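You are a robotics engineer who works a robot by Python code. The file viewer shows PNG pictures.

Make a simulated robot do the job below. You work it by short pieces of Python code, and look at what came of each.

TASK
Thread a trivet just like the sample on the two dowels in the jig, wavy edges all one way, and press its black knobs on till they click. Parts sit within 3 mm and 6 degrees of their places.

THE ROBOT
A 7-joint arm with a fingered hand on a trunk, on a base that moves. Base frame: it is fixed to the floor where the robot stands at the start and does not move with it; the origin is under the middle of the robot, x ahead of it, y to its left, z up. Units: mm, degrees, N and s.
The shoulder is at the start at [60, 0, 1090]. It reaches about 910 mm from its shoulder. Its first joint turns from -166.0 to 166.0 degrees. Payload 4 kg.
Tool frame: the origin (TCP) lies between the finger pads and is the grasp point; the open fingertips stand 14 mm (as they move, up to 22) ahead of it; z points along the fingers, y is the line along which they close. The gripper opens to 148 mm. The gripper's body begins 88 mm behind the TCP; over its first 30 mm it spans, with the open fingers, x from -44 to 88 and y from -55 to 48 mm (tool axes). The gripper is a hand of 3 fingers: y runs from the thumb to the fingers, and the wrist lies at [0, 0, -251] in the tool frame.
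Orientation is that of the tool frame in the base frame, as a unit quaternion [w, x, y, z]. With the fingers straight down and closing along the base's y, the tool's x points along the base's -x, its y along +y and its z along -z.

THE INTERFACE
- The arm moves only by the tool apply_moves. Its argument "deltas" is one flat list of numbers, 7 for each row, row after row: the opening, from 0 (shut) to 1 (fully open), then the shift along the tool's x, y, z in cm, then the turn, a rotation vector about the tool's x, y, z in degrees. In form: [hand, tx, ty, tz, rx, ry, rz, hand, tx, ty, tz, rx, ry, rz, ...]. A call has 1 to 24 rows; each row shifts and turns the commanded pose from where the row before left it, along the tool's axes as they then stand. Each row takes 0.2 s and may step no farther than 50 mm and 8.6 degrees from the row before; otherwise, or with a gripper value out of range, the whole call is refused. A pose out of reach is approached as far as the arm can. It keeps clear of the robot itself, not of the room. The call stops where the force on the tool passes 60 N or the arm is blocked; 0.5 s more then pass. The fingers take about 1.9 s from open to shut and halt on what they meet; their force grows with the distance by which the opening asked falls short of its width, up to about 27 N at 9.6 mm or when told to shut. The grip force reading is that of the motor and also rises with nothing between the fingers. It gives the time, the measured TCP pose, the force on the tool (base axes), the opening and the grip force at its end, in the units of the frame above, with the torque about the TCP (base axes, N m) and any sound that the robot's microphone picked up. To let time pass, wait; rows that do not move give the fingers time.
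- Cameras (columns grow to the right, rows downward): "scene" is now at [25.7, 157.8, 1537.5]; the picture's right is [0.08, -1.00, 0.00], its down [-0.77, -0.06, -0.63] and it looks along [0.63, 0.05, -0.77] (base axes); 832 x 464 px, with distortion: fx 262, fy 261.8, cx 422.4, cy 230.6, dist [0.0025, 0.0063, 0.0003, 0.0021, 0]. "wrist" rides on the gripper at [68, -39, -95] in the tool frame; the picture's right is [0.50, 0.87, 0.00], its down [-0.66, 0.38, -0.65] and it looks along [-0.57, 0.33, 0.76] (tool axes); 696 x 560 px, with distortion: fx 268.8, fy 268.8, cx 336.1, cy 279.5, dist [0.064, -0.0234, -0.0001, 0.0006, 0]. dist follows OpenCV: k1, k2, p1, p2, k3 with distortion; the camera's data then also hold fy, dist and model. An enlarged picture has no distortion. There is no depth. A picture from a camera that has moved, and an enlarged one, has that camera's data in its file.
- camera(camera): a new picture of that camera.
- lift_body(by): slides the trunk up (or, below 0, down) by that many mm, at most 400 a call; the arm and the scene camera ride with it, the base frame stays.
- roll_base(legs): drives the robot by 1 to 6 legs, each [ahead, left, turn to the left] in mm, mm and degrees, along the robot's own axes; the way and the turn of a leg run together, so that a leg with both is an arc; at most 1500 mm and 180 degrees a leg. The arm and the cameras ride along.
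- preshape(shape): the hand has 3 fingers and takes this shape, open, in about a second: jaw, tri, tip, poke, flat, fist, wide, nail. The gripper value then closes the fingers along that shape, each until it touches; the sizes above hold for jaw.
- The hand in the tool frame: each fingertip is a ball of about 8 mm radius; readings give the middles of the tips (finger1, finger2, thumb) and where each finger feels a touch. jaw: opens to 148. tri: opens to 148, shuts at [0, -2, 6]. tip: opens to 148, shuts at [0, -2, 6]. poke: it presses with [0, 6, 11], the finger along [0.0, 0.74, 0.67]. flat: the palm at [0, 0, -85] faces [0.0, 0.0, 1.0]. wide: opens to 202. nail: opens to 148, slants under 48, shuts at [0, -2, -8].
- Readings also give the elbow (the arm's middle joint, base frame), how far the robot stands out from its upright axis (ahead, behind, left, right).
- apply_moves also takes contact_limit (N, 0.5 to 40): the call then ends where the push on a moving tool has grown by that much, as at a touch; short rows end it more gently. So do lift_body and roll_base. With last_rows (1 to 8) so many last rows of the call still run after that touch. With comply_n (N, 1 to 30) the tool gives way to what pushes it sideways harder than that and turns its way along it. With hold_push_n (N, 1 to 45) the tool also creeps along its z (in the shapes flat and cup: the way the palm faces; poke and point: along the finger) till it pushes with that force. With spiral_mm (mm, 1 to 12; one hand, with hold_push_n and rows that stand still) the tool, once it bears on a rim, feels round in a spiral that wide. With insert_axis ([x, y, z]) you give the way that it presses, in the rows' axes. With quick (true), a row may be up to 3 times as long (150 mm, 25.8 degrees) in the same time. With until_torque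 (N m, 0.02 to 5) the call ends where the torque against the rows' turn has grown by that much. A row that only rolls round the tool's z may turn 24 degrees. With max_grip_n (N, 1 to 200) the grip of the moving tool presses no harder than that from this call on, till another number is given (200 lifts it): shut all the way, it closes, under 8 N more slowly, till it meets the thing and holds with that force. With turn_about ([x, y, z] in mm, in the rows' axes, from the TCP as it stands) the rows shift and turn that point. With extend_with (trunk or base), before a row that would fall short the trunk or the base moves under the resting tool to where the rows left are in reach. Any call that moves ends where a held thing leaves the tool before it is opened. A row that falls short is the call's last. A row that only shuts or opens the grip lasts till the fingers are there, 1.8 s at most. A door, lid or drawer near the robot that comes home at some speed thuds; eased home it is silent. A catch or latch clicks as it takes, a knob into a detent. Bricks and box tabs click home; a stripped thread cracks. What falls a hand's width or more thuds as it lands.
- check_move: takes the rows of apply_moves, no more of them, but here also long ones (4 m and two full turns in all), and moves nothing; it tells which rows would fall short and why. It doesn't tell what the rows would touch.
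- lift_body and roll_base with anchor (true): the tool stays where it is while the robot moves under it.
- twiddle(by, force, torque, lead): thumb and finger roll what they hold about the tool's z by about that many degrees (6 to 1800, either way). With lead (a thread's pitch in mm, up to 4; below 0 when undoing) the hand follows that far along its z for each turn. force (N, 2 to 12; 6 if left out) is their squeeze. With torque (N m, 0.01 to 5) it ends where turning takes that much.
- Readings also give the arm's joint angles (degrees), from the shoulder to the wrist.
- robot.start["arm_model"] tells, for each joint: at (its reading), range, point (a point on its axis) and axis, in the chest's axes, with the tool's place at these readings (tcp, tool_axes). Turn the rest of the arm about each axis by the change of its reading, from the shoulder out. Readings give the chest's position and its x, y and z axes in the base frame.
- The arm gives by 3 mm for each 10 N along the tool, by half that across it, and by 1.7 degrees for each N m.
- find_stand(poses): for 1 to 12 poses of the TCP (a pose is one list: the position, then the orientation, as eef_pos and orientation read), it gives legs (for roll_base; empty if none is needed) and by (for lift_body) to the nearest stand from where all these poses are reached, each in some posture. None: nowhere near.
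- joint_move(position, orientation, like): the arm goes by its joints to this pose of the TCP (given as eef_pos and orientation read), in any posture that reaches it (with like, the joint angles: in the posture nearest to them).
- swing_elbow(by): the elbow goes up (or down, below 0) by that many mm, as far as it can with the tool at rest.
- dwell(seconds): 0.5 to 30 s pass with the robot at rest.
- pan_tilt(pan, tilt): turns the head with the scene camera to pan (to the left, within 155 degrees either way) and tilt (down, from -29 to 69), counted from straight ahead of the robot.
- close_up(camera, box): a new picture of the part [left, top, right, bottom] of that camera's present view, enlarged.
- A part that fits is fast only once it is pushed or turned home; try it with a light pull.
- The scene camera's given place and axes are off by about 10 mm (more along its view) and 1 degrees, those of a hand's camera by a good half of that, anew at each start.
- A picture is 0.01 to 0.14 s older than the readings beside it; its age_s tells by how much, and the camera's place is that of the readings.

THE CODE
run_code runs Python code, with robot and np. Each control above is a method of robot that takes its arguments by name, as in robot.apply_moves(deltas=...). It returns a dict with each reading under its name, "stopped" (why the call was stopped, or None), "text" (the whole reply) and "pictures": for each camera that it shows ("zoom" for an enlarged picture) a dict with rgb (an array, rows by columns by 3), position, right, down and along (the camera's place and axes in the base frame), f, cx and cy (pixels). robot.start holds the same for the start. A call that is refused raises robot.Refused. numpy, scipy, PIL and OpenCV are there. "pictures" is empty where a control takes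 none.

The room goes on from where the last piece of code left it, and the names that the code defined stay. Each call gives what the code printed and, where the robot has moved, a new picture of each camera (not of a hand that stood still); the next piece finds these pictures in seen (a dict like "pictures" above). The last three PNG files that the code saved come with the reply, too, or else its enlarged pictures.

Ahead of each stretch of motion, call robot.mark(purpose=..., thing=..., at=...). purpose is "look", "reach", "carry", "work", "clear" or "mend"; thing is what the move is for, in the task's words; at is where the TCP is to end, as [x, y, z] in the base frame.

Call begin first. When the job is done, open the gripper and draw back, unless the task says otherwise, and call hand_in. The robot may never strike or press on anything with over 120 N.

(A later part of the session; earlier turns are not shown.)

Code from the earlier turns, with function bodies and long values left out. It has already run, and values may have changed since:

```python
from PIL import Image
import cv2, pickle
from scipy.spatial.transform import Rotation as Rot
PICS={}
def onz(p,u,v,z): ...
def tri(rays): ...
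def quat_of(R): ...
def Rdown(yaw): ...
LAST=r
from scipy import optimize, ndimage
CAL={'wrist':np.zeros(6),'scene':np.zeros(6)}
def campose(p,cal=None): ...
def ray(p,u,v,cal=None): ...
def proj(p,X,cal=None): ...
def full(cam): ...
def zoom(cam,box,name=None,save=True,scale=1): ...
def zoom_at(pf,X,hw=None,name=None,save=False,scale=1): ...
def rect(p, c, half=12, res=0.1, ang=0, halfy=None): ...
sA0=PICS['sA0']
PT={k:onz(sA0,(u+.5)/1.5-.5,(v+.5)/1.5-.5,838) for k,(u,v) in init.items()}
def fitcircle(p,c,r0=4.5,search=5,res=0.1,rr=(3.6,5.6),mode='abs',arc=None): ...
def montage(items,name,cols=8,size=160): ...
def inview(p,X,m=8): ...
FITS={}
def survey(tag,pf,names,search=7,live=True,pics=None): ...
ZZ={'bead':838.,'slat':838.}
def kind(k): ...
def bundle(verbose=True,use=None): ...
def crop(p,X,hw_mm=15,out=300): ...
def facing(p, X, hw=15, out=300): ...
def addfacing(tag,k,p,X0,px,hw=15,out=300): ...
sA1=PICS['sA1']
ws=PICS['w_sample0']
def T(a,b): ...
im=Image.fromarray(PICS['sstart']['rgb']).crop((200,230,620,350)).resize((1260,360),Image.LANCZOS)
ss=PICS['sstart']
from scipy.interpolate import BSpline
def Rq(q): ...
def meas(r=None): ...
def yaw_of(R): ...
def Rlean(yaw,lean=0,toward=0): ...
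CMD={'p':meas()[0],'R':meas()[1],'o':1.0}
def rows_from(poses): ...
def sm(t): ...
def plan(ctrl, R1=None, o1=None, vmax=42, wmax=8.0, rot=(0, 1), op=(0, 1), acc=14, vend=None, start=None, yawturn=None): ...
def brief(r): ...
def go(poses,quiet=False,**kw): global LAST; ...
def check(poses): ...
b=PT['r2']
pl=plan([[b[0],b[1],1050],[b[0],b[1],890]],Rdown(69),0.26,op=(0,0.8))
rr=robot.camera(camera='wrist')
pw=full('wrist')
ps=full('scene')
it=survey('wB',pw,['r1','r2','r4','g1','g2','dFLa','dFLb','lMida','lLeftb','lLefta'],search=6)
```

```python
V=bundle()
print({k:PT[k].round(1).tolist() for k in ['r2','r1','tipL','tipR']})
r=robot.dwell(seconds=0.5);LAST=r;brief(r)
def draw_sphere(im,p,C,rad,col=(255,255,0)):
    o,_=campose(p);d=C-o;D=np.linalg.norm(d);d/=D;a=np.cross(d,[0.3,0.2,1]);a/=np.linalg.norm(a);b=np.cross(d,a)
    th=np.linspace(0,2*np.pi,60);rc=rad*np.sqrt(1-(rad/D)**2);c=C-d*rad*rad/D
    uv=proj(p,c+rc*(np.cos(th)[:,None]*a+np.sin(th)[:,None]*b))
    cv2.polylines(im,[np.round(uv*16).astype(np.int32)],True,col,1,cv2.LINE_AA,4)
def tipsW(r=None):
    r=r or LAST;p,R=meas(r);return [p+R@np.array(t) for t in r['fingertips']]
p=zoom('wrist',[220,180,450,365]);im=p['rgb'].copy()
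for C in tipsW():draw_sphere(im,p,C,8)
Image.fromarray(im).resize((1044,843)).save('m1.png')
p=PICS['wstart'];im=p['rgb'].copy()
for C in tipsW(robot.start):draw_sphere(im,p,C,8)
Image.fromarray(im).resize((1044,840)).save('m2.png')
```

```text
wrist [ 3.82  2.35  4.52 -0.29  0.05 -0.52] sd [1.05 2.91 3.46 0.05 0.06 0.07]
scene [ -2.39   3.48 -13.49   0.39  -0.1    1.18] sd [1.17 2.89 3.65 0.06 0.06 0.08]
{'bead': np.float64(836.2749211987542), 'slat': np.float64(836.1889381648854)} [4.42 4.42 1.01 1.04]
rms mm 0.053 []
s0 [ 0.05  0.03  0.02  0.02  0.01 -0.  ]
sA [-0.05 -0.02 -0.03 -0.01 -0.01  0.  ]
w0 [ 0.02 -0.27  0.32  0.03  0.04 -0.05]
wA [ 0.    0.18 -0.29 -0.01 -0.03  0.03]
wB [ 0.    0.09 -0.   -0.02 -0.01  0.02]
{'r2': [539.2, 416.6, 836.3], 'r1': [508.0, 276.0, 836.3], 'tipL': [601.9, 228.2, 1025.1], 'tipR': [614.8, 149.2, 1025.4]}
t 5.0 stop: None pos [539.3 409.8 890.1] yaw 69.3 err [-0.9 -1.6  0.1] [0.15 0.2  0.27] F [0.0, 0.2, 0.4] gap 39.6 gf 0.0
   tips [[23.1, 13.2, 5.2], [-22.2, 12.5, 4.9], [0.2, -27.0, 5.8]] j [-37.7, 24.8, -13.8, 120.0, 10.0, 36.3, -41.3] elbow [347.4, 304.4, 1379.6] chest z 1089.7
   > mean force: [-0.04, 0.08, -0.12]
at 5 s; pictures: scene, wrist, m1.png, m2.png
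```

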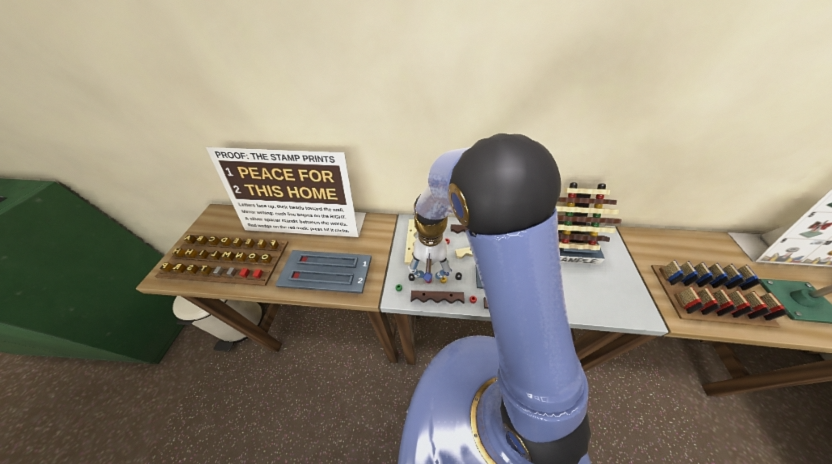

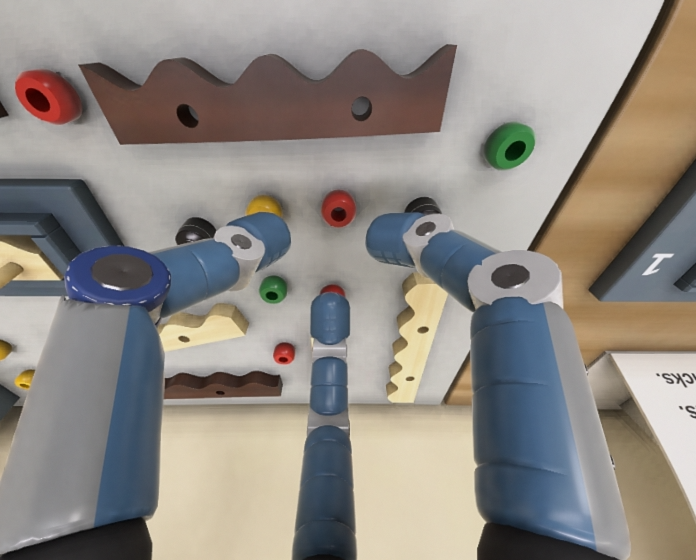

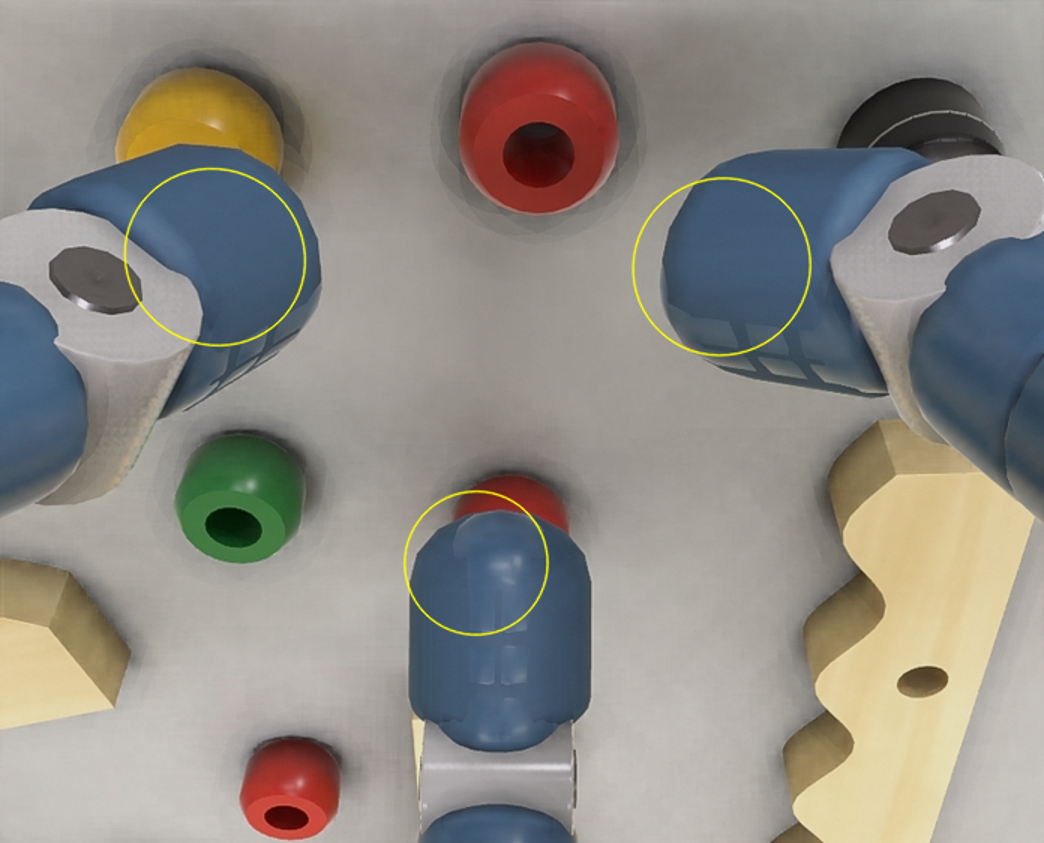

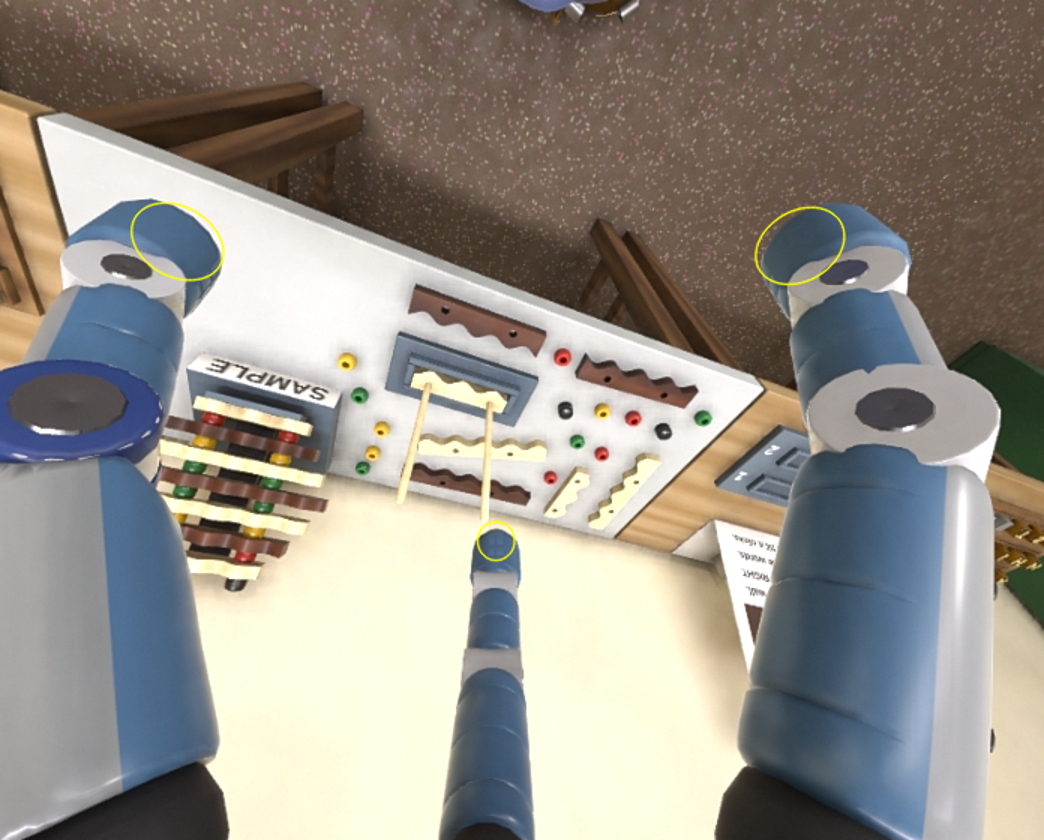

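```python
def camintool(p,r):
    P,R=meas(r);o=np.array(p['position']);Rc=np.stack([p['right'],p['down'],p['along']],1)
    return (R.T@(o-P)).round(2),(R.T@Rc).round(4).T.tolist()
print(camintool(PICS['wstart'],robot.start))
print(camintool(PICS['wB'],LAST))
print(camintool(seen['wrist'],LAST))
p=zoom('wrist',[220,180,450,365]);print(camintool(p,LAST),p['f'],p['cx'],p['cy'])
print(LAST['orientation'],LAST['eef_pos'])
pf=full('wrist');im=pf['rgb'].copy()
for C in tipsW():draw_sphere(im,pf,C,8)
Image.fromarray(im).crop((200,170,470,390)).resize((1080,880),Image.LANCZOS).save('m1.png')
print(proj(pf,tipsW()),proj(p,tipsW()))
```

```text
(array([ 68.09, -39.5 , -94.36]), [[0.499, 0.8666, 0.0004], [-0.6544, 0.3771, -0.6555], [-0.5682, 0.3268, 0.7552]])
(array([ 69.84, -38.46, -92.85]), [[0.4973, 0.8675, -0.0002], [-0.6557, 0.3757, -0.655], [-0.5682, 0.3258, 0.7557]])
(array([ 69.87, -38.37, -92.95]), [[0.4979, 0.8672, -0.0003], [-0.6553, 0.3761, -0.6552], [-0.5681, 0.3263, 0.7555]])
(array([ 69.87, -38.37, -92.95]), [[0.4979, 0.8672, -0.0003], [-0.6553, 0.3761, -0.6552], [-0.5681, 0.3263, 0.7555]]) 822.2 351.6 301.8
[-0.002, 0.18, 0.984, 0.001] [539.3, 409.8, 890.1]
[[378.22175817 238.88546228]
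 [324.80454046 303.33416022]
 [267.84603267 236.69271867]] [[480.00980412 177.96655239]
 [317.06376358 374.66450716]
 [143.86971431 171.55110025]]
at 5 s; pictures: m1.png
```

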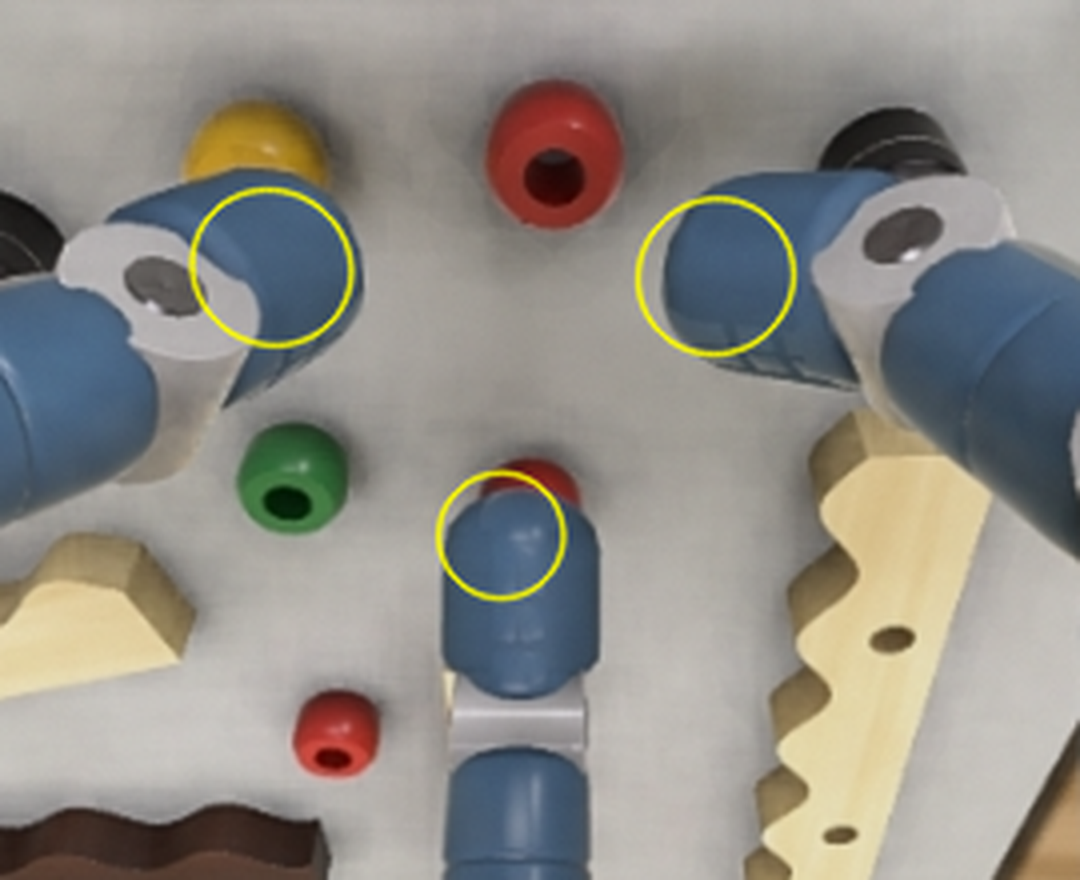

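```python
MOUNT_p=np.array([68,-39.26,-95.]);_al=-MOUNT_p*0+np.array([-0.568,0.3275,0.755]);_al/=np.linalg.norm(_al)
_ri=np.array([0.5,0.8660,0]);_ri-=_al*(_ri@_al);_ri/=np.linalg.norm(_ri);MOUNT_R=np.stack([_ri,np.cross(_al,_ri),_al],1)
PRI={'w0':np.array([2.6,0,0,0,0,0.]),'ws':np.array([.4,4,5,.5,.5,.5])}
VIEW={}
def bundle(verbose=True,use=None):
    keys=[k for k in FITS if use is None or use(k)]
    pts=sorted({k for _,k in keys});tags=sorted({t for t,_ in keys})
    free=[k for k in pts if kind(k) is None]
    x0=np.concatenate([CAL['wrist'],CAL['scene'],[ZZ['bead'],ZZ['slat']],np.concatenate([PT[k][:2] for k in pts]),[PT[k][2] for k in free]]+[VIEW.get(t,np.zeros(6)) for t in tags])
    def unpack(x):
        cal={'wrist':x[:6],'scene':x[6:12]};zz={'bead':x[12],'slat':x[13]};i=14
        P={k:np.array([x[i+2*j],x[i+2*j+1],zz[kind(k)] if kind(k) else 0]) for j,k in enumerate(pts)};i+=2*len(pts)
        for j,k in enumerate(free):P[k][2]=x[i+j]
        i+=len(free)
        return cal,zz,P,{t:x[i+6*j:i+6*j+6] for j,t in enumerate(tags)}
    def res(x,raw=False):
        cal,zz,P,V=unpack(x);out=[]
        for t,k in keys:
            f=FITS[(t,k)];p=f['p'];c={p['cam']:cal[p['cam']]+V[t]}
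            e=(proj(p,P[k],c)[0]-f['uv'])/p['f']
            d=np.linalg.norm(P[k]-p['position'])
            out.append(e*d if raw else e*d/(0.04+d*0.0001)/(2.5 if kind(k) is None else 1))
        if raw:return out
        out.append((cal['wrist']-PRI['w0'])/PRI['ws']);out.append(cal['scene']/np.array([7,7,10,1,1,1]))
        for t in tags: out.append(V[t]/np.array([.8,.8,.8,.08,.08,.08]))
        out.append([(np.linalg.norm(P[s+'a']-P[s+'b'])-80)/0.05 for s in ['dFL','dFR','dFar','lMid','lLeft','lShort']])
        return np.concatenate(out)
    o=optimize.least_squares(res,x0,loss='soft_l1',f_scale=2,x_scale='jac',max_nfev=15)
    cal,zz,P,V=unpack(o.x);CAL.update(cal);ZZ.update(zz);PT.update(P);VIEW.update(V)
    sd=np.sqrt(np.diag(np.linalg.inv(o.jac.T@o.jac)))
    if verbose:
        print('wrist',cal['wrist'].round(2),'sd',sd[:6].round(2));print('scene',cal['scene'].round(2),'sd',sd[6:12].round(2));print(zz,sd[12:16].round(2))
        E=res(o.x,True);print('rms mm',np.sqrt(np.mean(np.square(E))).round(3),[(k,np.round(e,2).tolist()) for k,e in zip(keys,E) if np.linalg.norm(e)>0.35])
        for t in tags:print(t,V[t].round(2))
    return V
def tool_from_cam(p,v=np.zeros(6)):
    o,R=campose(p,{'wrist':CAL['wrist']+v});d=CAL['wrist']
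    Rm=MOUNT_R@Rot.from_rotvec(np.radians(d[3:])).as_matrix();pm=MOUNT_p+MOUNT_R@d[:3]
    Rt=R@Rm.T;return o-Rt@pm,Rt
V=bundle()
for t,pn in [('w0','wstart'),('wA','wA'),('wB','wB')]:
    print(t,'given',tool_from_cam(PICS[pn])[0].round(1),'vision',tool_from_cam(PICS[pn],V[t])[0].round(1),round(yaw_of(tool_from_cam(PICS[pn],V[t])[1]),2))
print('cmd',CMD['p'],PT['r2'])
```

```text
wrist [ 2.65  2.09  4.26 -0.3   0.04 -0.47] sd [0.39 3.   3.72 0.05 0.11 0.12]
scene [ -0.94   3.17 -13.6    0.37  -0.11   1.23] sd [1.31 2.98 3.82 0.07 0.11 0.13]
{'bead': np.float64(836.4253786938816), 'slat': np.float64(836.3485244970124)} [4.42 4.42 1.75 0.99]
rms mm 0.054 [(('s0', 'tipL'), [-0.15, 0.44])]
s0 [ 0.18 -0.1   0.03  0.01 -0.   -0.  ]
sA [-0.19  0.14 -0.1  -0.    0.    0.01]
w0 [ 0.05 -0.58  0.43  0.01  0.06 -0.06]
wA [ 0.1   0.09 -0.53 -0.01 -0.04  0.03]
wB [ 0.07  0.57  0.19 -0.   -0.02  0.01]
w0 given [ 379.   115.7 1156.3] vision [ 378.8  115.7 1155.6] 90.03
wA given [ 518.   350.6 1155.3] vision [ 517.8  350.4 1155.7] 100.76
wB given [537.8 411.  887.9] vision [538.3 411.1 888.1] 69.08
cmd [540.21876527 411.40870543 890.        ] [539.45993864 415.49754706 836.42537869]
at 5 s; pictures: none, as the robot has not moved
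```

```python
pv,Rv=tool_from_cam(PICS['wB'],V['wB'])
OFF=CMD['p']-pv
b=PT['r2']+OFF
r=go(plan([[b[0],b[1],868],[b[0],b[1],848]],None,0.24),quiet=True)
poses=[(np.array([b[0],b[1],z]),CMD['R'],0.24) for z in np.arange(845,829,-2.5)]
d=rows_from(poses)+[0.24,0,0,-0.2,0,0,0]
r=robot.apply_moves(deltas=d,contact_limit=2,last_rows=1);LAST=r;print(r['text'])
```

```text
t: 8.8
eef_pos: [541.3, 417.4, 837.6]
orientation: [-0.002, 0.18, 0.984, 0.0]
force: [0.1, 0.0, -0.1]
moment: [-0.01, -0.01, 0.01]
finger_gap: 35.1
finger_force: 0.0
shape: jaw
fingertips: [[22.2, 12.7, 5.7], [-23.2, 13.7, 6.5], [-0.2, -25.6, 5.9]]
joint angles: [-35.6, 32.7, -10.7, 119.5, 12.4, 29.0, -42.8]
elbow: [379.6, 325.3, 1353.6]
joints allow a turn about the tool's z of: [260.0, -200.0]
a touch in row 7; it went on from row 8
trunk travel left (down, up): [-525.0, 65.0]
robot x, y, heading: [167.2, 165.2, 10.5]
stands out: [480.0, 339.0, 334.0, 286.0]
chest position: [168.2, 167.3, 1089.7]
chest axes: [[0.9825, 0.186, -0.0001], [-0.186, 0.9825, -0.0001], [0.0, 0.0001, 1.0]]
head pan, tilt: [4.5, 50.7]
at 9 s; pictures: scene, wrist
```

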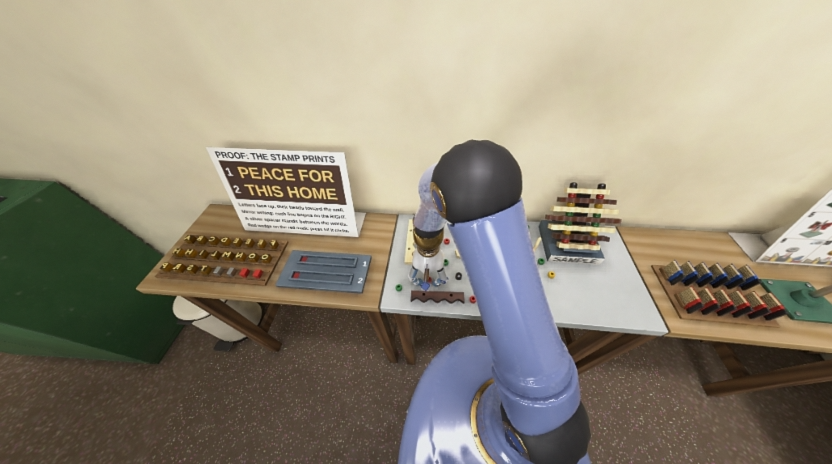

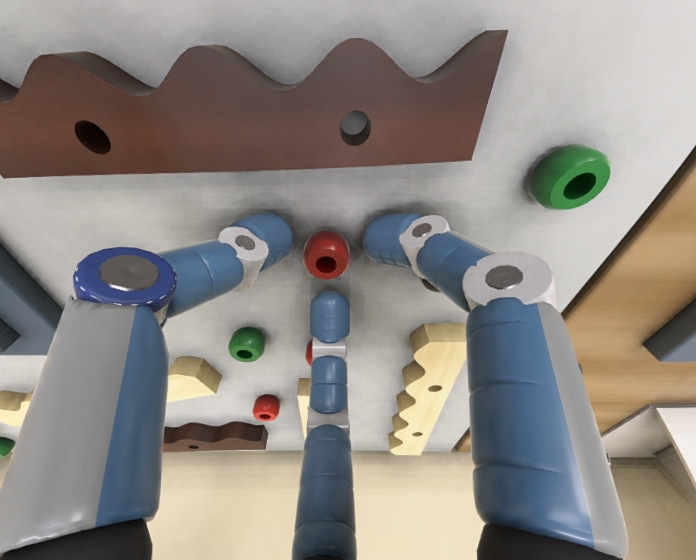

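```python
GONE=set()
def fit_top(p,c,v=None,**kw):
    # fit with a per-view correction
    if v is None: return fitcircle(p,c,**kw)
    keep=CAL[p['cam']].copy();CAL[p['cam']]=keep+v
    try: return fitcircle(p,c,**kw)
    finally: CAL[p['cam']]=keep
def locate(tag,names=None,show=True,maxd=520,store=False):
    pf=full('wrist');PICS[tag]=pf
    names=names or [k for k in PT if kind(k) and k not in GONE]
    obs=[];items=[]
    for k in names:
        if not inview(pf,PT[k],12) or np.linalg.norm(PT[k]-pf['position'])>maxd:continue
        p=zoom_at(pf,PT[k]);f=fitcircle(p,PT[k],search=3,rr=(4.4,4.8))
        good=abs(f['r']-4.62)<0.16 and f['n']>=62
        items.append(('%s %.2f %s'%(k,f['r'],'' if good else 'X'),f['vis']))
        if good: f['p']={a:b for a,b in p.items() if a!='rgb'};obs.append((k,f))
    def res(v,raw=False):
        out=[]
        for k,f in obs:
            p=f['p'];d=np.linalg.norm(PT[k]-p['position']);e=(proj(p,PT[k],{'wrist':CAL['wrist']+v})[0]-f['uv'])/p['f']*d
            out.append(e if raw else e/(0.05+d*0.0002))
        if raw:return out
        return np.concatenate(out+[v/np.array([.8,.8,.8,.08,.08,.08])])
    o=optimize.least_squares(res,np.zeros(6),loss='cauchy',f_scale=2);v=o.x
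    E=res(v,True)
    if store:
        for (k,f),e in zip(obs,E):
            if np.linalg.norm(e)<0.4:FITS[(tag,k)]=f
        VIEW[tag]=v
    if show and items:montage(items,'loc',8,140)
    P,R=tool_from_cam(pf,v)
    print(tag,'n',len(obs),'res',{k:round(float(np.linalg.norm(e)),2) for (k,f),e in zip(obs,E)},'v',v.round(2))
    print('   vision tcp',P.round(2),'yaw %.2f'%yaw_of(R),'tilt',np.degrees(R[:2,2]).round(2),'cmd-vis',(CMD['p']-P).round(2),'read-vis',(meas()[0]-P).round(2))
    return pf,v,P,R
CMD['p']=np.array([b[0],b[1],837.6])
pf,v,P,R=locate('wC',store=True)
print('bead in tool',R.T@(PT['r2']-P))
robot.mark(purpose='reach',thing='red bead',at=list(CMD['p']))
r=go([(CMD['p'],CMD['R'],0.0)],max_grip_n=8)
zoom('wrist',[260,200,400,320],'g',scale=1.2);
```

```text
wC n 9 res {'r2': 0.02, 'r4': 0.05, 'g1': 0.01, 'g2': 0.04, 'dFLa': 0.01, 'dFLb': 0.02, 'dFara': 0.04, 'lLefta': 0.06, 'lLeftb': 0.04} v [ 0.49 -0.84 -0.17 -0.05  0.01  0.11]
   vision tcp [541.02 417.51 835.32] yaw 69.14 tilt [-0.29  0.16] cmd-vis [ 0.33 -1.73  2.28] read-vis [ 0.28 -0.11  2.28]
bead in tool [ 0.74710987 -2.43223392 -1.10329776]
t 10.5 stop: None pos [541.4 417.4 837.6] yaw 69.3 err [0.1 1.6 0. ] [0.04 0.23 0.27] F [-0.9, 0.1, 0.1] gap 15.4 gf 8.0
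   tips [[13.2, 7.7, 5.6], [-16.0, 8.4, 5.6], [0.7, -13.0, 4.2]] j [-35.6, 32.7, -10.7, 119.4, 12.4, 29.0, -42.8] elbow [379.6, 325.3, 1353.6] chest z 1089.7
   > mean force: [0.1, -0.07, 0.05]
   > touch: [[8.9, 5.0, 6.8], [-9.7, 6.8, 4.4], [1.2, -8.1, 5.2]]
   > joints allow a turn about the tool's z of: [260.0, -200.0]
at 11 s; pictures: scene, wrist, loc.png, g.png
```

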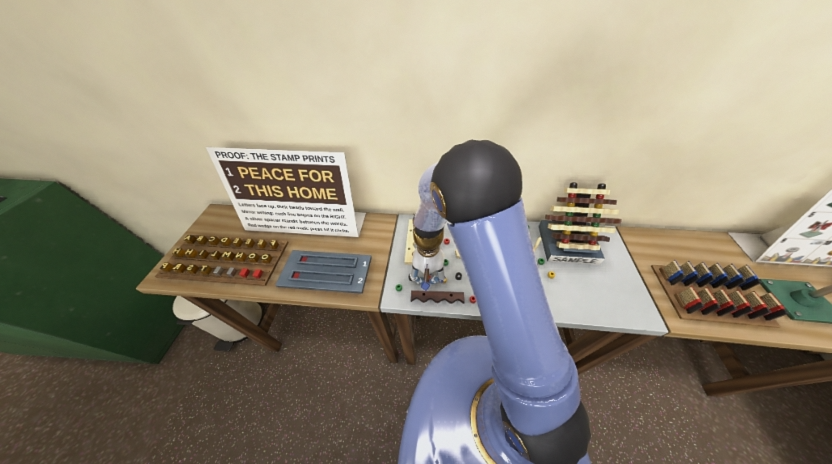

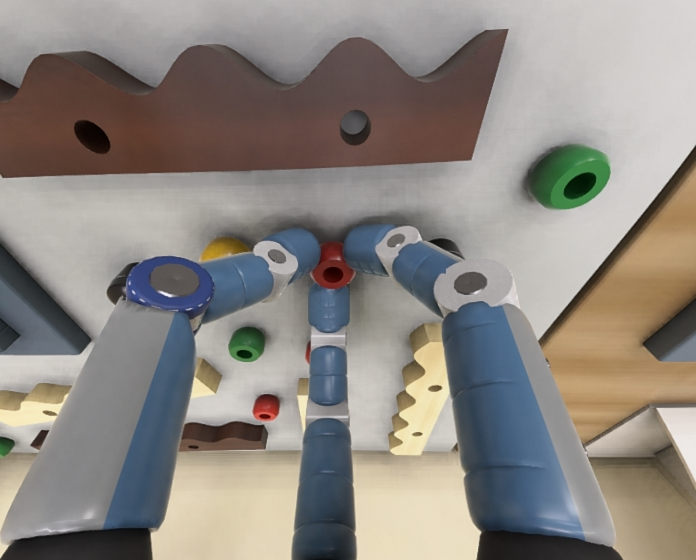

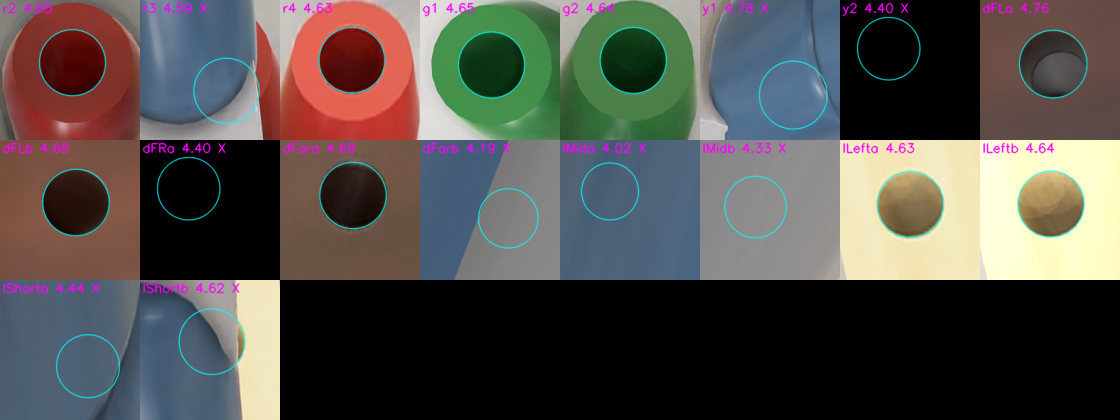

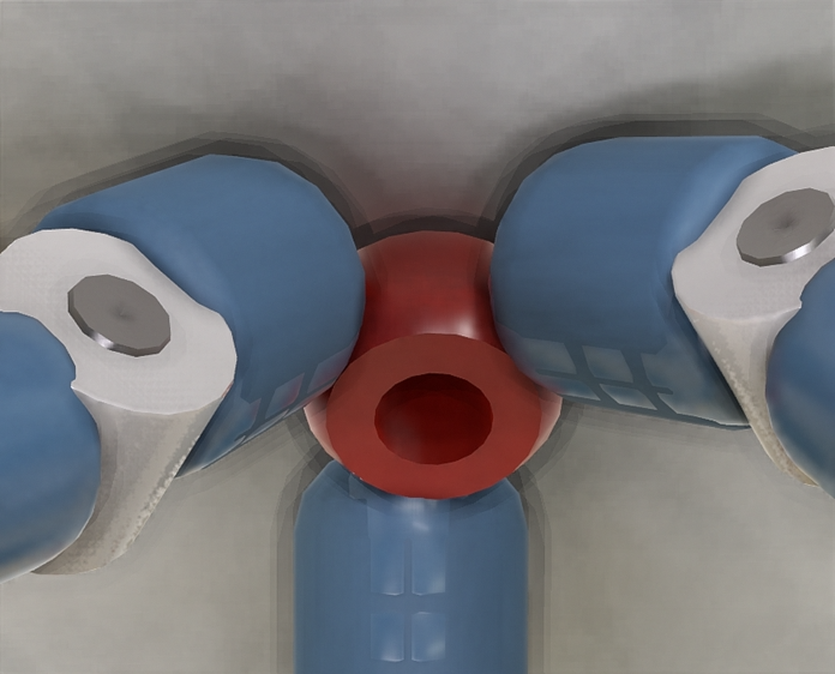

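```python
HIST=[(PICS['wstart'],VIEW['w0'],robot.start),(PICS['wA'],VIEW['wA'],{'eef_pos':[518.3,349.7,1157.1],'orientation':[0,-0.094,0.996,0]}),(PICS['wB'],VIEW['wB'],{'eef_pos':[539.3,409.8,890.1],'orientation':[-0.002,0.18,0.984,0.001]}),(PICS['wC'],VIEW['wC'],LAST)]
for p,v,r_ in HIST:
    P,R=tool_from_cam(p,v);Pm,Rm=meas(r_);print((R.T@(Pm-P)).round(2),np.degrees(Rot.from_matrix(R.T@Rm).as_rotvec()).round(2),camintool(p,r_)[0])
def toolcam(p):
    # the same picture with its camera given in the tool frame
    q=dict(p);q['position']=MOUNT_p;q['right'],q['down'],q['along']=MOUNT_R.T;return q
pf,v,P,R=locate('wC2',names=['r4','g1','g2','dFLa','dFLb','dFara','lLefta','lLeftb'],show=False)
p=zoom('wrist',[273,225,389,318])
f=fit_top(p,np.array([P[0],P[1],ZZ['bead']]),v,search=4);f2=fit_top(p,f['P'],v,search=1,rr=(7.8,8.8))
print(f['r'],f2['r'],R.T@(f['P']-P),R.T@(f2['P']-P))
montage([('a',f['vis']),('b',f2['vis'])],'m1',2,400)
```

```text
[-0.29  0.26 -1.37] [-0.01 -0.02  0.03] [ 68.09 -39.5  -94.36]
[-0.4  -0.82 -1.36] [-0.05 -0.16 -0.02] [ 67.86 -38.28 -93.4 ]
[-1.37 -0.89 -2.  ] [-0.01 -0.06 -0.18] [ 69.84 -38.46 -92.85]
[-0.38  0.04 -2.28] [ 0.09 -0.1  -0.12] [ 67.4  -39.34 -93.21]
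wC2 n 8 res {'r4': 0.06, 'g1': 0.02, 'g2': 0.04, 'dFLa': 0.01, 'dFLb': 0.02, 'dFara': 0.04, 'lLefta': 0.05, 'lLeftb': 0.07} v [ 0.52 -0.77 -0.08 -0.06  0.01  0.11]
   vision tcp [541.13 417.56 835.31] yaw 69.14 tilt [-0.28  0.16] cmd-vis [ 0.21 -1.79  2.29] read-vis [ 0.27 -0.16  2.29]
4.7160475591215585 8.659482819141862 [-2.75860749  2.99469299 -1.13090602] [-2.8039577   2.86685726 -1.13127343]
at 11 s; pictures: m1.png
```

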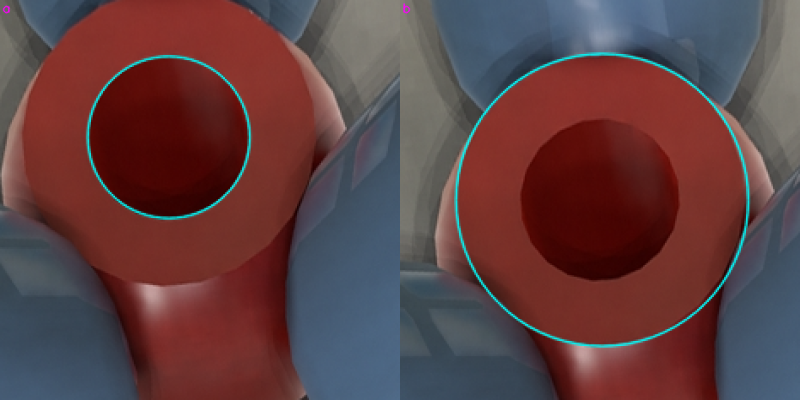

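```python
def edges_on_circle(p,C,n,r,cal,w=0.9,N=90,sig=1.2):
    n=n/np.linalg.norm(n);a=np.cross(n,[0.3,1,0.1]);a/=np.linalg.norm(a);b=np.cross(n,a)
    th=np.linspace(0,2*np.pi,N,endpoint=False);rs=r+np.arange(-w,w+1e-6,0.03)
    X=C+rs[:,None,None]*(np.cos(th)[None,:,None]*a+np.sin(th)[None,:,None]*b)
    uv=proj(p,X.reshape(-1,3),cal).reshape(len(rs),N,2).astype(np.float32)
    im=cv2.GaussianBlur(p['rgb'].astype(np.float32),(0,0),sig)
    s=cv2.remap(im,uv[...,0],uv[...,1],cv2.INTER_LINEAR);s=np.log(s+12)
    g=np.linalg.norm(ndimage.gaussian_filter1d(s,2,axis=0,order=1,mode='nearest'),axis=2)
    k=g.argmax(0);ok=(k>1)&(k<len(rs)-2)&(g.max(0)>0.004)
    return uv[k,np.arange(N)][ok]
def rays(p,uv,cal):
    o,R=campose(p,cal);d=np.c_[(uv[:,0]-p['cx'])/p['f'],(uv[:,1]-p['cy'])/p['f'],np.ones(len(uv))]@R.T;return o,d
def fit_rims(p,C,n,radii,cal=None,freeR=False,ws=(1.0,0.6,0.35)):
    C=np.array(C,float);n=np.array(n,float);radii=list(radii)
    for w in ws:
        E=[edges_on_circle(p,C,n,r,cal,w) for r in radii];RY=[rays(p,e,cal) for e in E]
        a=np.cross(n,[0.3,1,0.1]);a/=np.linalg.norm(a);b=np.cross(n,a)
        def un(x):
            if freeR:return C+x[0]*a+x[1]*b,n,list(x[2:])
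            m=n+x[3]*a+x[4]*b;return C+x[:3],m/np.linalg.norm(m),radii
        def res(x):
            c,m,rr=un(x);out=[]
            for (o,d),r in zip(RY,rr):
                X=o+d*((c-o)@m/(d@m))[:,None];out.append(np.linalg.norm(X-c,axis=1)-r)
            return np.concatenate(out)
        o=optimize.least_squares(res,np.array([0,0]+radii,float) if freeR else np.zeros(5),loss='cauchy',f_scale=0.06)
        C,n,radii=un(o.x)
    vis=p['rgb'].copy()
    for e in E:
        for u,v in e:cv2.circle(vis,(int(round(u)),int(round(v))),1,(0,255,255),-1)
    return dict(C=C,n=n,radii=radii,med=float(np.median(np.abs(o.fun))),vis=vis)
cal={'wrist':CAL['wrist']+v}
for k in ['g1','g2']:
    pz=zoom_at(pf,PT[k]);q=fit_rims(pz,PT[k],[0,0,1.],[4.62,8.3],cal,True);print(k,q['radii'],q['med'])
    q=fit_rims(pz,PT[k],[0,0,1.],q['radii'],cal);print(q['C']-PT[k],q['n'])
pz=zoom_at(pf,PT['g1']);RB=fit_rims(pz,PT['g1'],[0,0,1.],[4.62,8.3],cal,True)['radii']
q=fit_rims(p,f['P'],[0,0,1.],[4.72,8.55],cal,True);print(q['radii'])
o_,_=campose(p,cal);C0=o_+(q['C']-o_)*RB[1]/q['radii'][1]
q=fit_rims(p,C0,[0,0,1.],RB,cal)
print('centre',q['C'],'in tool',R.T@(q['C']-P),'normal',q['n'],np.degrees(np.arccos(q['n'][2])),q['med'])
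Image.fromarray(q['vis']).save('m1.png')
```

```text
g1 [np.float64(4.622783113598346), np.float64(8.435603381348237)] 0.018428439794888618
[-0.01969481 -0.13350073  0.15078343] [0.00338059 0.00302591 0.99998971]
g2 [np.float64(4.551103871976655), np.float64(8.426742330286835)] 0.025857983637356696
[-0.48628919  0.06802264  0.28336303] [ 4.61252420e-03 -7.22098269e-04  9.99989102e-01]
[np.float64(4.68165909420869), np.float64(8.594258773033626)]
centre [543.69945898 419.21571088 837.7553445 ] in tool [-1.79538282  2.46016003 -2.45597497] normal [-0.01301524  0.03059602  0.99944709] 1.9053932437811234 0.023684809534078255
at 11 s; pictures: m1.png
```

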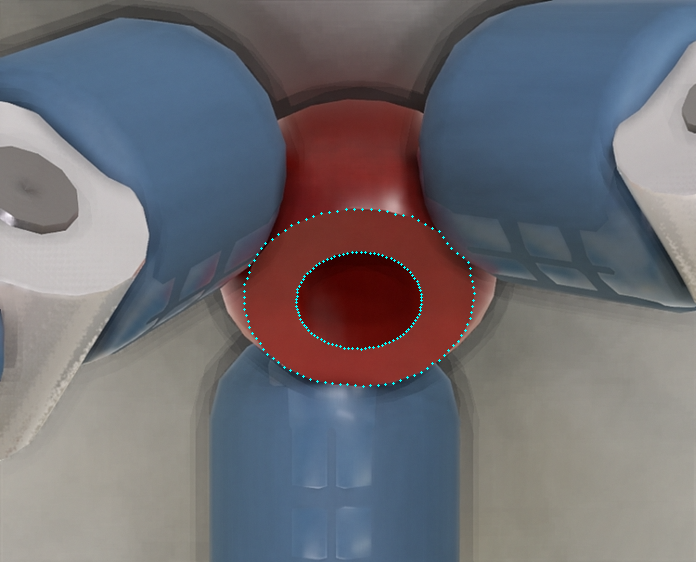

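```python
MOUNT_p=np.array([68.6,-38.9,-93.25])
GONE.add('r2')
def bead_in_hand(guess=(0,0,0.),R=None):
    # top face centre and upward normal in the tool frame
    pf=toolcam(full('wrist'));g=np.array(guess,float)
    up=np.array([0,0,-1.]) if R is None else R.T@np.array([0,0,1.])
    p=toolcam(zoom_at(pf,g))
    a=np.cross(up,[0,1,0.]);a/=np.linalg.norm(a);B=np.stack([a,np.cross(up,a),up],1)
    p2=dict(p);p2['position']=B.T@p['position']
    for k in ('right','down','along'):p2[k]=B.T@p[k]
    f=fitcircle(p2,B.T@g,search=5,rr=(4.3,5.0));C=B@f['P']
    q=fit_rims(p,C,up,[f['r'],f['r']*RB[1]/RB[0]],None,True)
    o_,_=campose(p);C0=o_+(q['C']-o_)*RB[1]/q['radii'][1]
    q=fit_rims(p,C0,up,RB)
    print('bead top in tool',q['C'].round(2),'tilt',np.degrees(q['n']-up).round(1),'med %.3f'%q['med'])
    Image.fromarray(q['vis']).save('inhand.png')
    return q['C'],q['n']
C,n=bead_in_hand()
CMD['p']=np.array([541.2,417.4,837.6])
mid=C-n*10
t=PT['tipL']-CMD['R']@np.array([mid[0],mid[1],0]);t[2]=1057
p0=CMD['p']
pl=plan([[p0[0],p0[1],960],[p0[0]+15,p0[1]-45,1085],[t[0],t[1],1090],t])
print(np.array([x[0] for x in pl]).round(0))
robot.mark(purpose='carry',thing='red bead',at=[t[0],t[1],950])
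r=go(pl)
```

```text
bead top in tool [-1.22  2.84 -0.67] tilt [1.7 1.4 0. ] med 0.021
[[ 541.  417.  846.]
 [ 541.  417.  868.]
 [ 542.  416.  902.]
 [ 543.  412.  942.]
 [ 545.  406.  981.]
 [ 548.  396. 1019.]
 [ 554.  377. 1054.]
 [ 564.  347. 1077.]
 [ 575.  310. 1087.]
 [ 586.  271. 1087.]
 [ 595.  240. 1080.]
 [ 599.  226. 1065.]
 [ 600.  225. 1057.]]
t 13.5 stop: None pos [ 599.7  223.2 1056. ] yaw 69.3 err [-0.  -1.9 -1. ] [0.06 0.34 0.27] F [-0.6, 0.3, 0.4] gap 14.2 gf 6.2
   tips [[13.2, 7.7, 5.6], [-15.1, 8.3, 6.3], [-0.8, -13.1, 6.3]] j [-19.6, 6.7, -25.2, 110.8, 3.4, 63.4, -65.4] elbow [295.1, 201.1, 1421.8] chest z 1089.7
   > touch: [[7.9, 6.2, 5.7], [-11.1, 5.9, 6.4], [-2.7, -6.1, 5.8]]
   > joints allow a turn about the tool's z of: [240.0, -110.0]
at 13 s; pictures: scene, wrist, inhand.png
```

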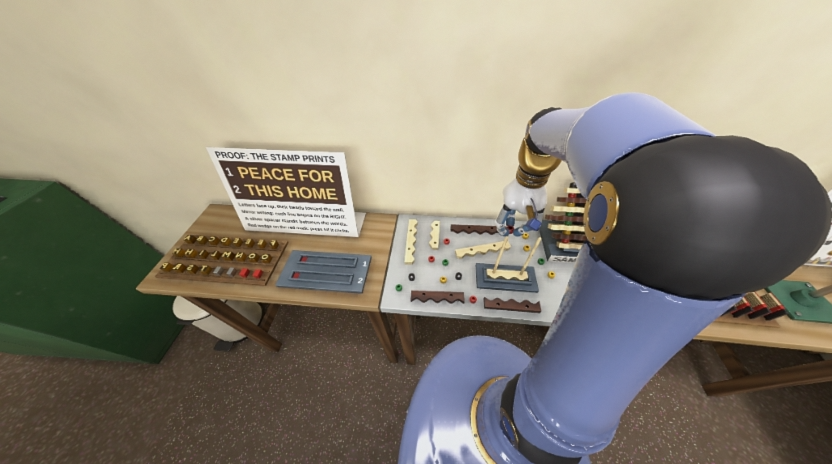

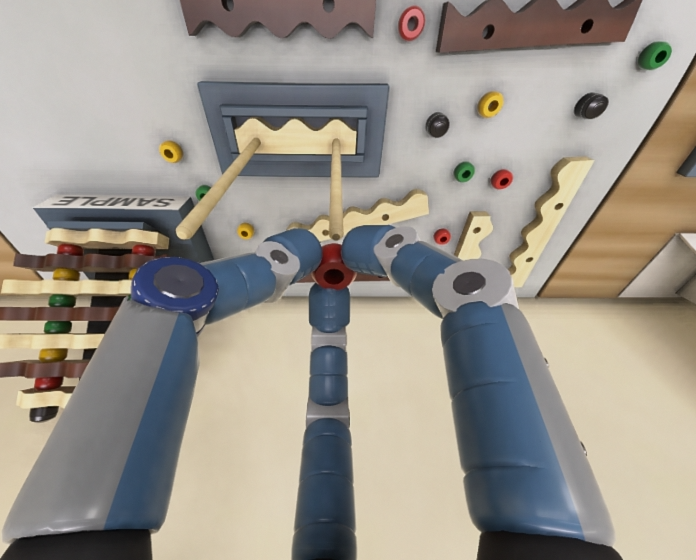

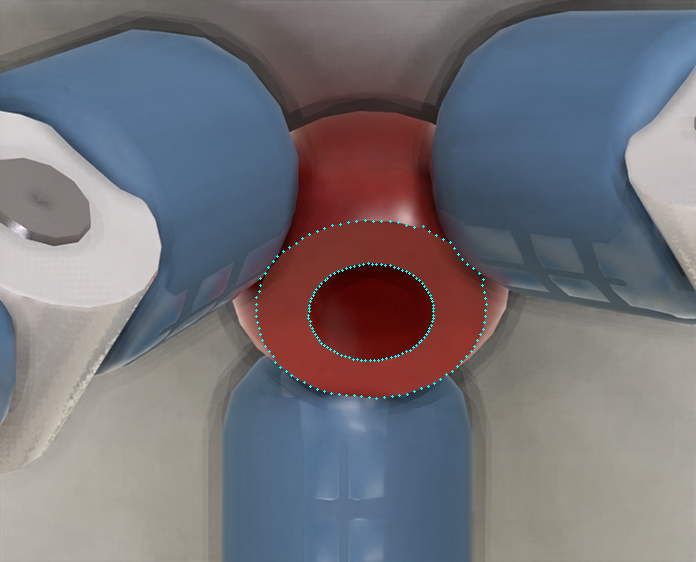

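```python
pf,v,P,R=locate('wD',store=True,show=False)
C,n=bead_in_hand((-1,2.5,-0.7))
cal={'wrist':CAL['wrist']+v}
it=[]
TZ={}
for k in ['tipL','tipR']:
    p=zoom_at(pf,PT[k]);TZ[k]=p
    f=fit_top(p,PT[k],v,search=2,rr=(2.0,2.8),res=0.05);print(k,f['P'].round(2),f['r'],PT[k].round(2),f['n'])
    it+=[(k,f['vis']),(k,facing(p,PT[k],8,400)[0])]
montage(it,'m1',4,350)
```

```text
wD n 16 res {'r1': 0.09, 'r3': 0.09, 'r4': 0.02, 'g1': 0.05, 'g2': 0.04, 'g3': 0.21, 'y1': 0.06, 'y2': 0.08, 'y4': 0.03, 'dFLa': 0.08, 'dFLb': 0.03, 'lMida': 0.07, 'lMidb': 0.04, 'lLefta': 0.14, 'lLeftb': 0.1, 'lShortb': 0.07} v [ 0.07 -0.42 -0.07 -0.04  0.13  0.02]
   vision tcp [ 600.59  223.41 1055.88] yaw 69.17 tilt [-0.43  0.21] cmd-vis [-0.85  1.66  1.12] read-vis [-0.89 -0.21  0.12]
bead top in tool [-2.28  3.93 -0.2 ] tilt [-0.8  0.6  0. ] med 0.024
tipL [ 602.67  227.01 1025.03] 2.183770656389609 [ 602.08  226.94 1025.03] 71
tipR [ 615.41  147.81 1025.3 ] 2.266378960310536 [ 614.94  147.95 1025.3 ] 70
at 13 s; pictures: inhand.png, m1.png
```

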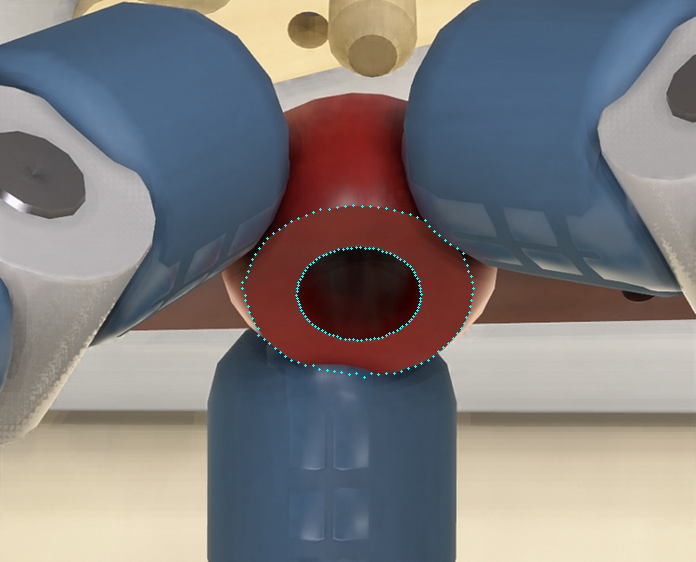

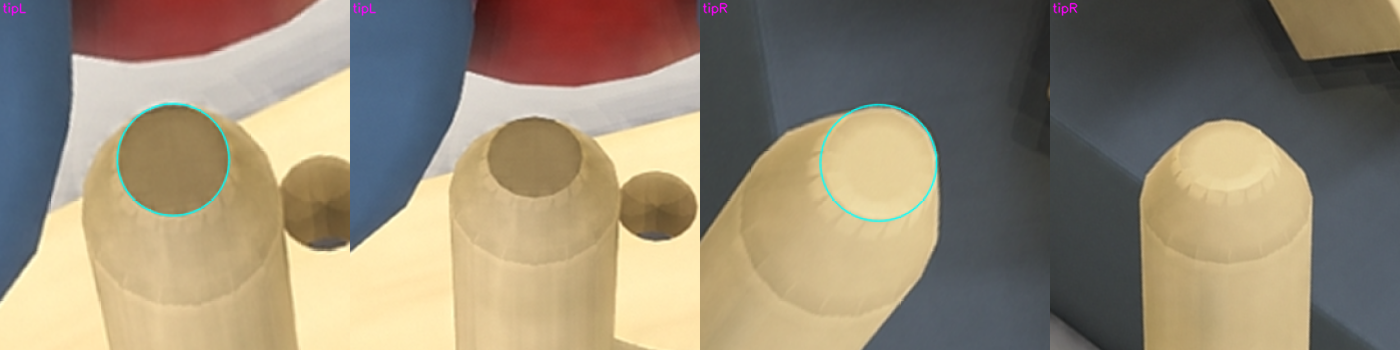

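```python
for k in ['tipL','tipR']:
    f=fit_top(TZ[k],PT[k],v,search=2,rr=(2.0,2.4),res=0.05);f['p']={a:b for a,b in TZ[k].items() if a!='rgb'};FITS[('wD',k)]=f
V=bundle();v=V['wD'];cal={'wrist':CAL['wrist']+v};P,R=tool_from_cam(pf,v)
print(P,PT['tipL'],PT['tipR'])
def overlay(p,cal,name):
    im=p['rgb'].copy()
    for k in ['tipL','tipR']:
        for z in np.arange(844,1026,14):
            th=np.linspace(0,2*np.pi,30);uv=proj(p,np.c_[PT[k][0]+4*np.cos(th),PT[k][1]+4*np.sin(th),z+0*th],cal)
            cv2.polylines(im,[np.round(uv*16).astype(np.int32)],True,(255,0,255),1,cv2.LINE_AA,4)
    Image.fromarray(im).resize((int(im.shape[1]*1.5),int(im.shape[0]*1.5)),Image.LANCZOS).save(name)
overlay(zoom('wrist',[170,100,390,260]),cal,'m1.png')
overlay(zoom('scene',[465,225,560,295]),None,'m2.png')
```

```text
wrist [ 2.59  1.73  3.54 -0.31  0.06 -0.4 ] sd [0.39 2.89 3.53 0.04 0.09 0.11]
scene [ -0.62   2.76 -14.31   0.34  -0.11   1.28] sd [1.21 2.89 3.64 0.06 0.1  0.12]
{'bead': np.float64(836.8501145873456), 'slat': np.float64(836.7997890029708)} [4.31 4.31 1.54 0.7 ]
rms mm 0.053 [(('s0', 'tipL'), [-0.18, 0.35])]
s0 [ 0.2  -0.05  0.04  0.01 -0.   -0.  ]
sA [-0.21  0.09 -0.11 -0.    0.    0.01]
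w0 [-0.03 -0.33  0.45  0.03  0.05 -0.09]
wA [-0.01  0.54 -0.47  0.03 -0.05  0.01]
wB [-0.12  0.92  0.28  0.02 -0.05 -0.02]
wC [ 0.31 -0.5  -0.08 -0.04 -0.03  0.08]
wD [-0.2  -0.46 -0.09 -0.05  0.1   0.  ]
[ 600.61858736  223.06730347 1055.90303332] [ 601.81948771  226.48110113 1025.3915476 ] [ 614.53206295  147.418876   1025.72256437]
at 13 s; pictures: m1.png, m2.png
```

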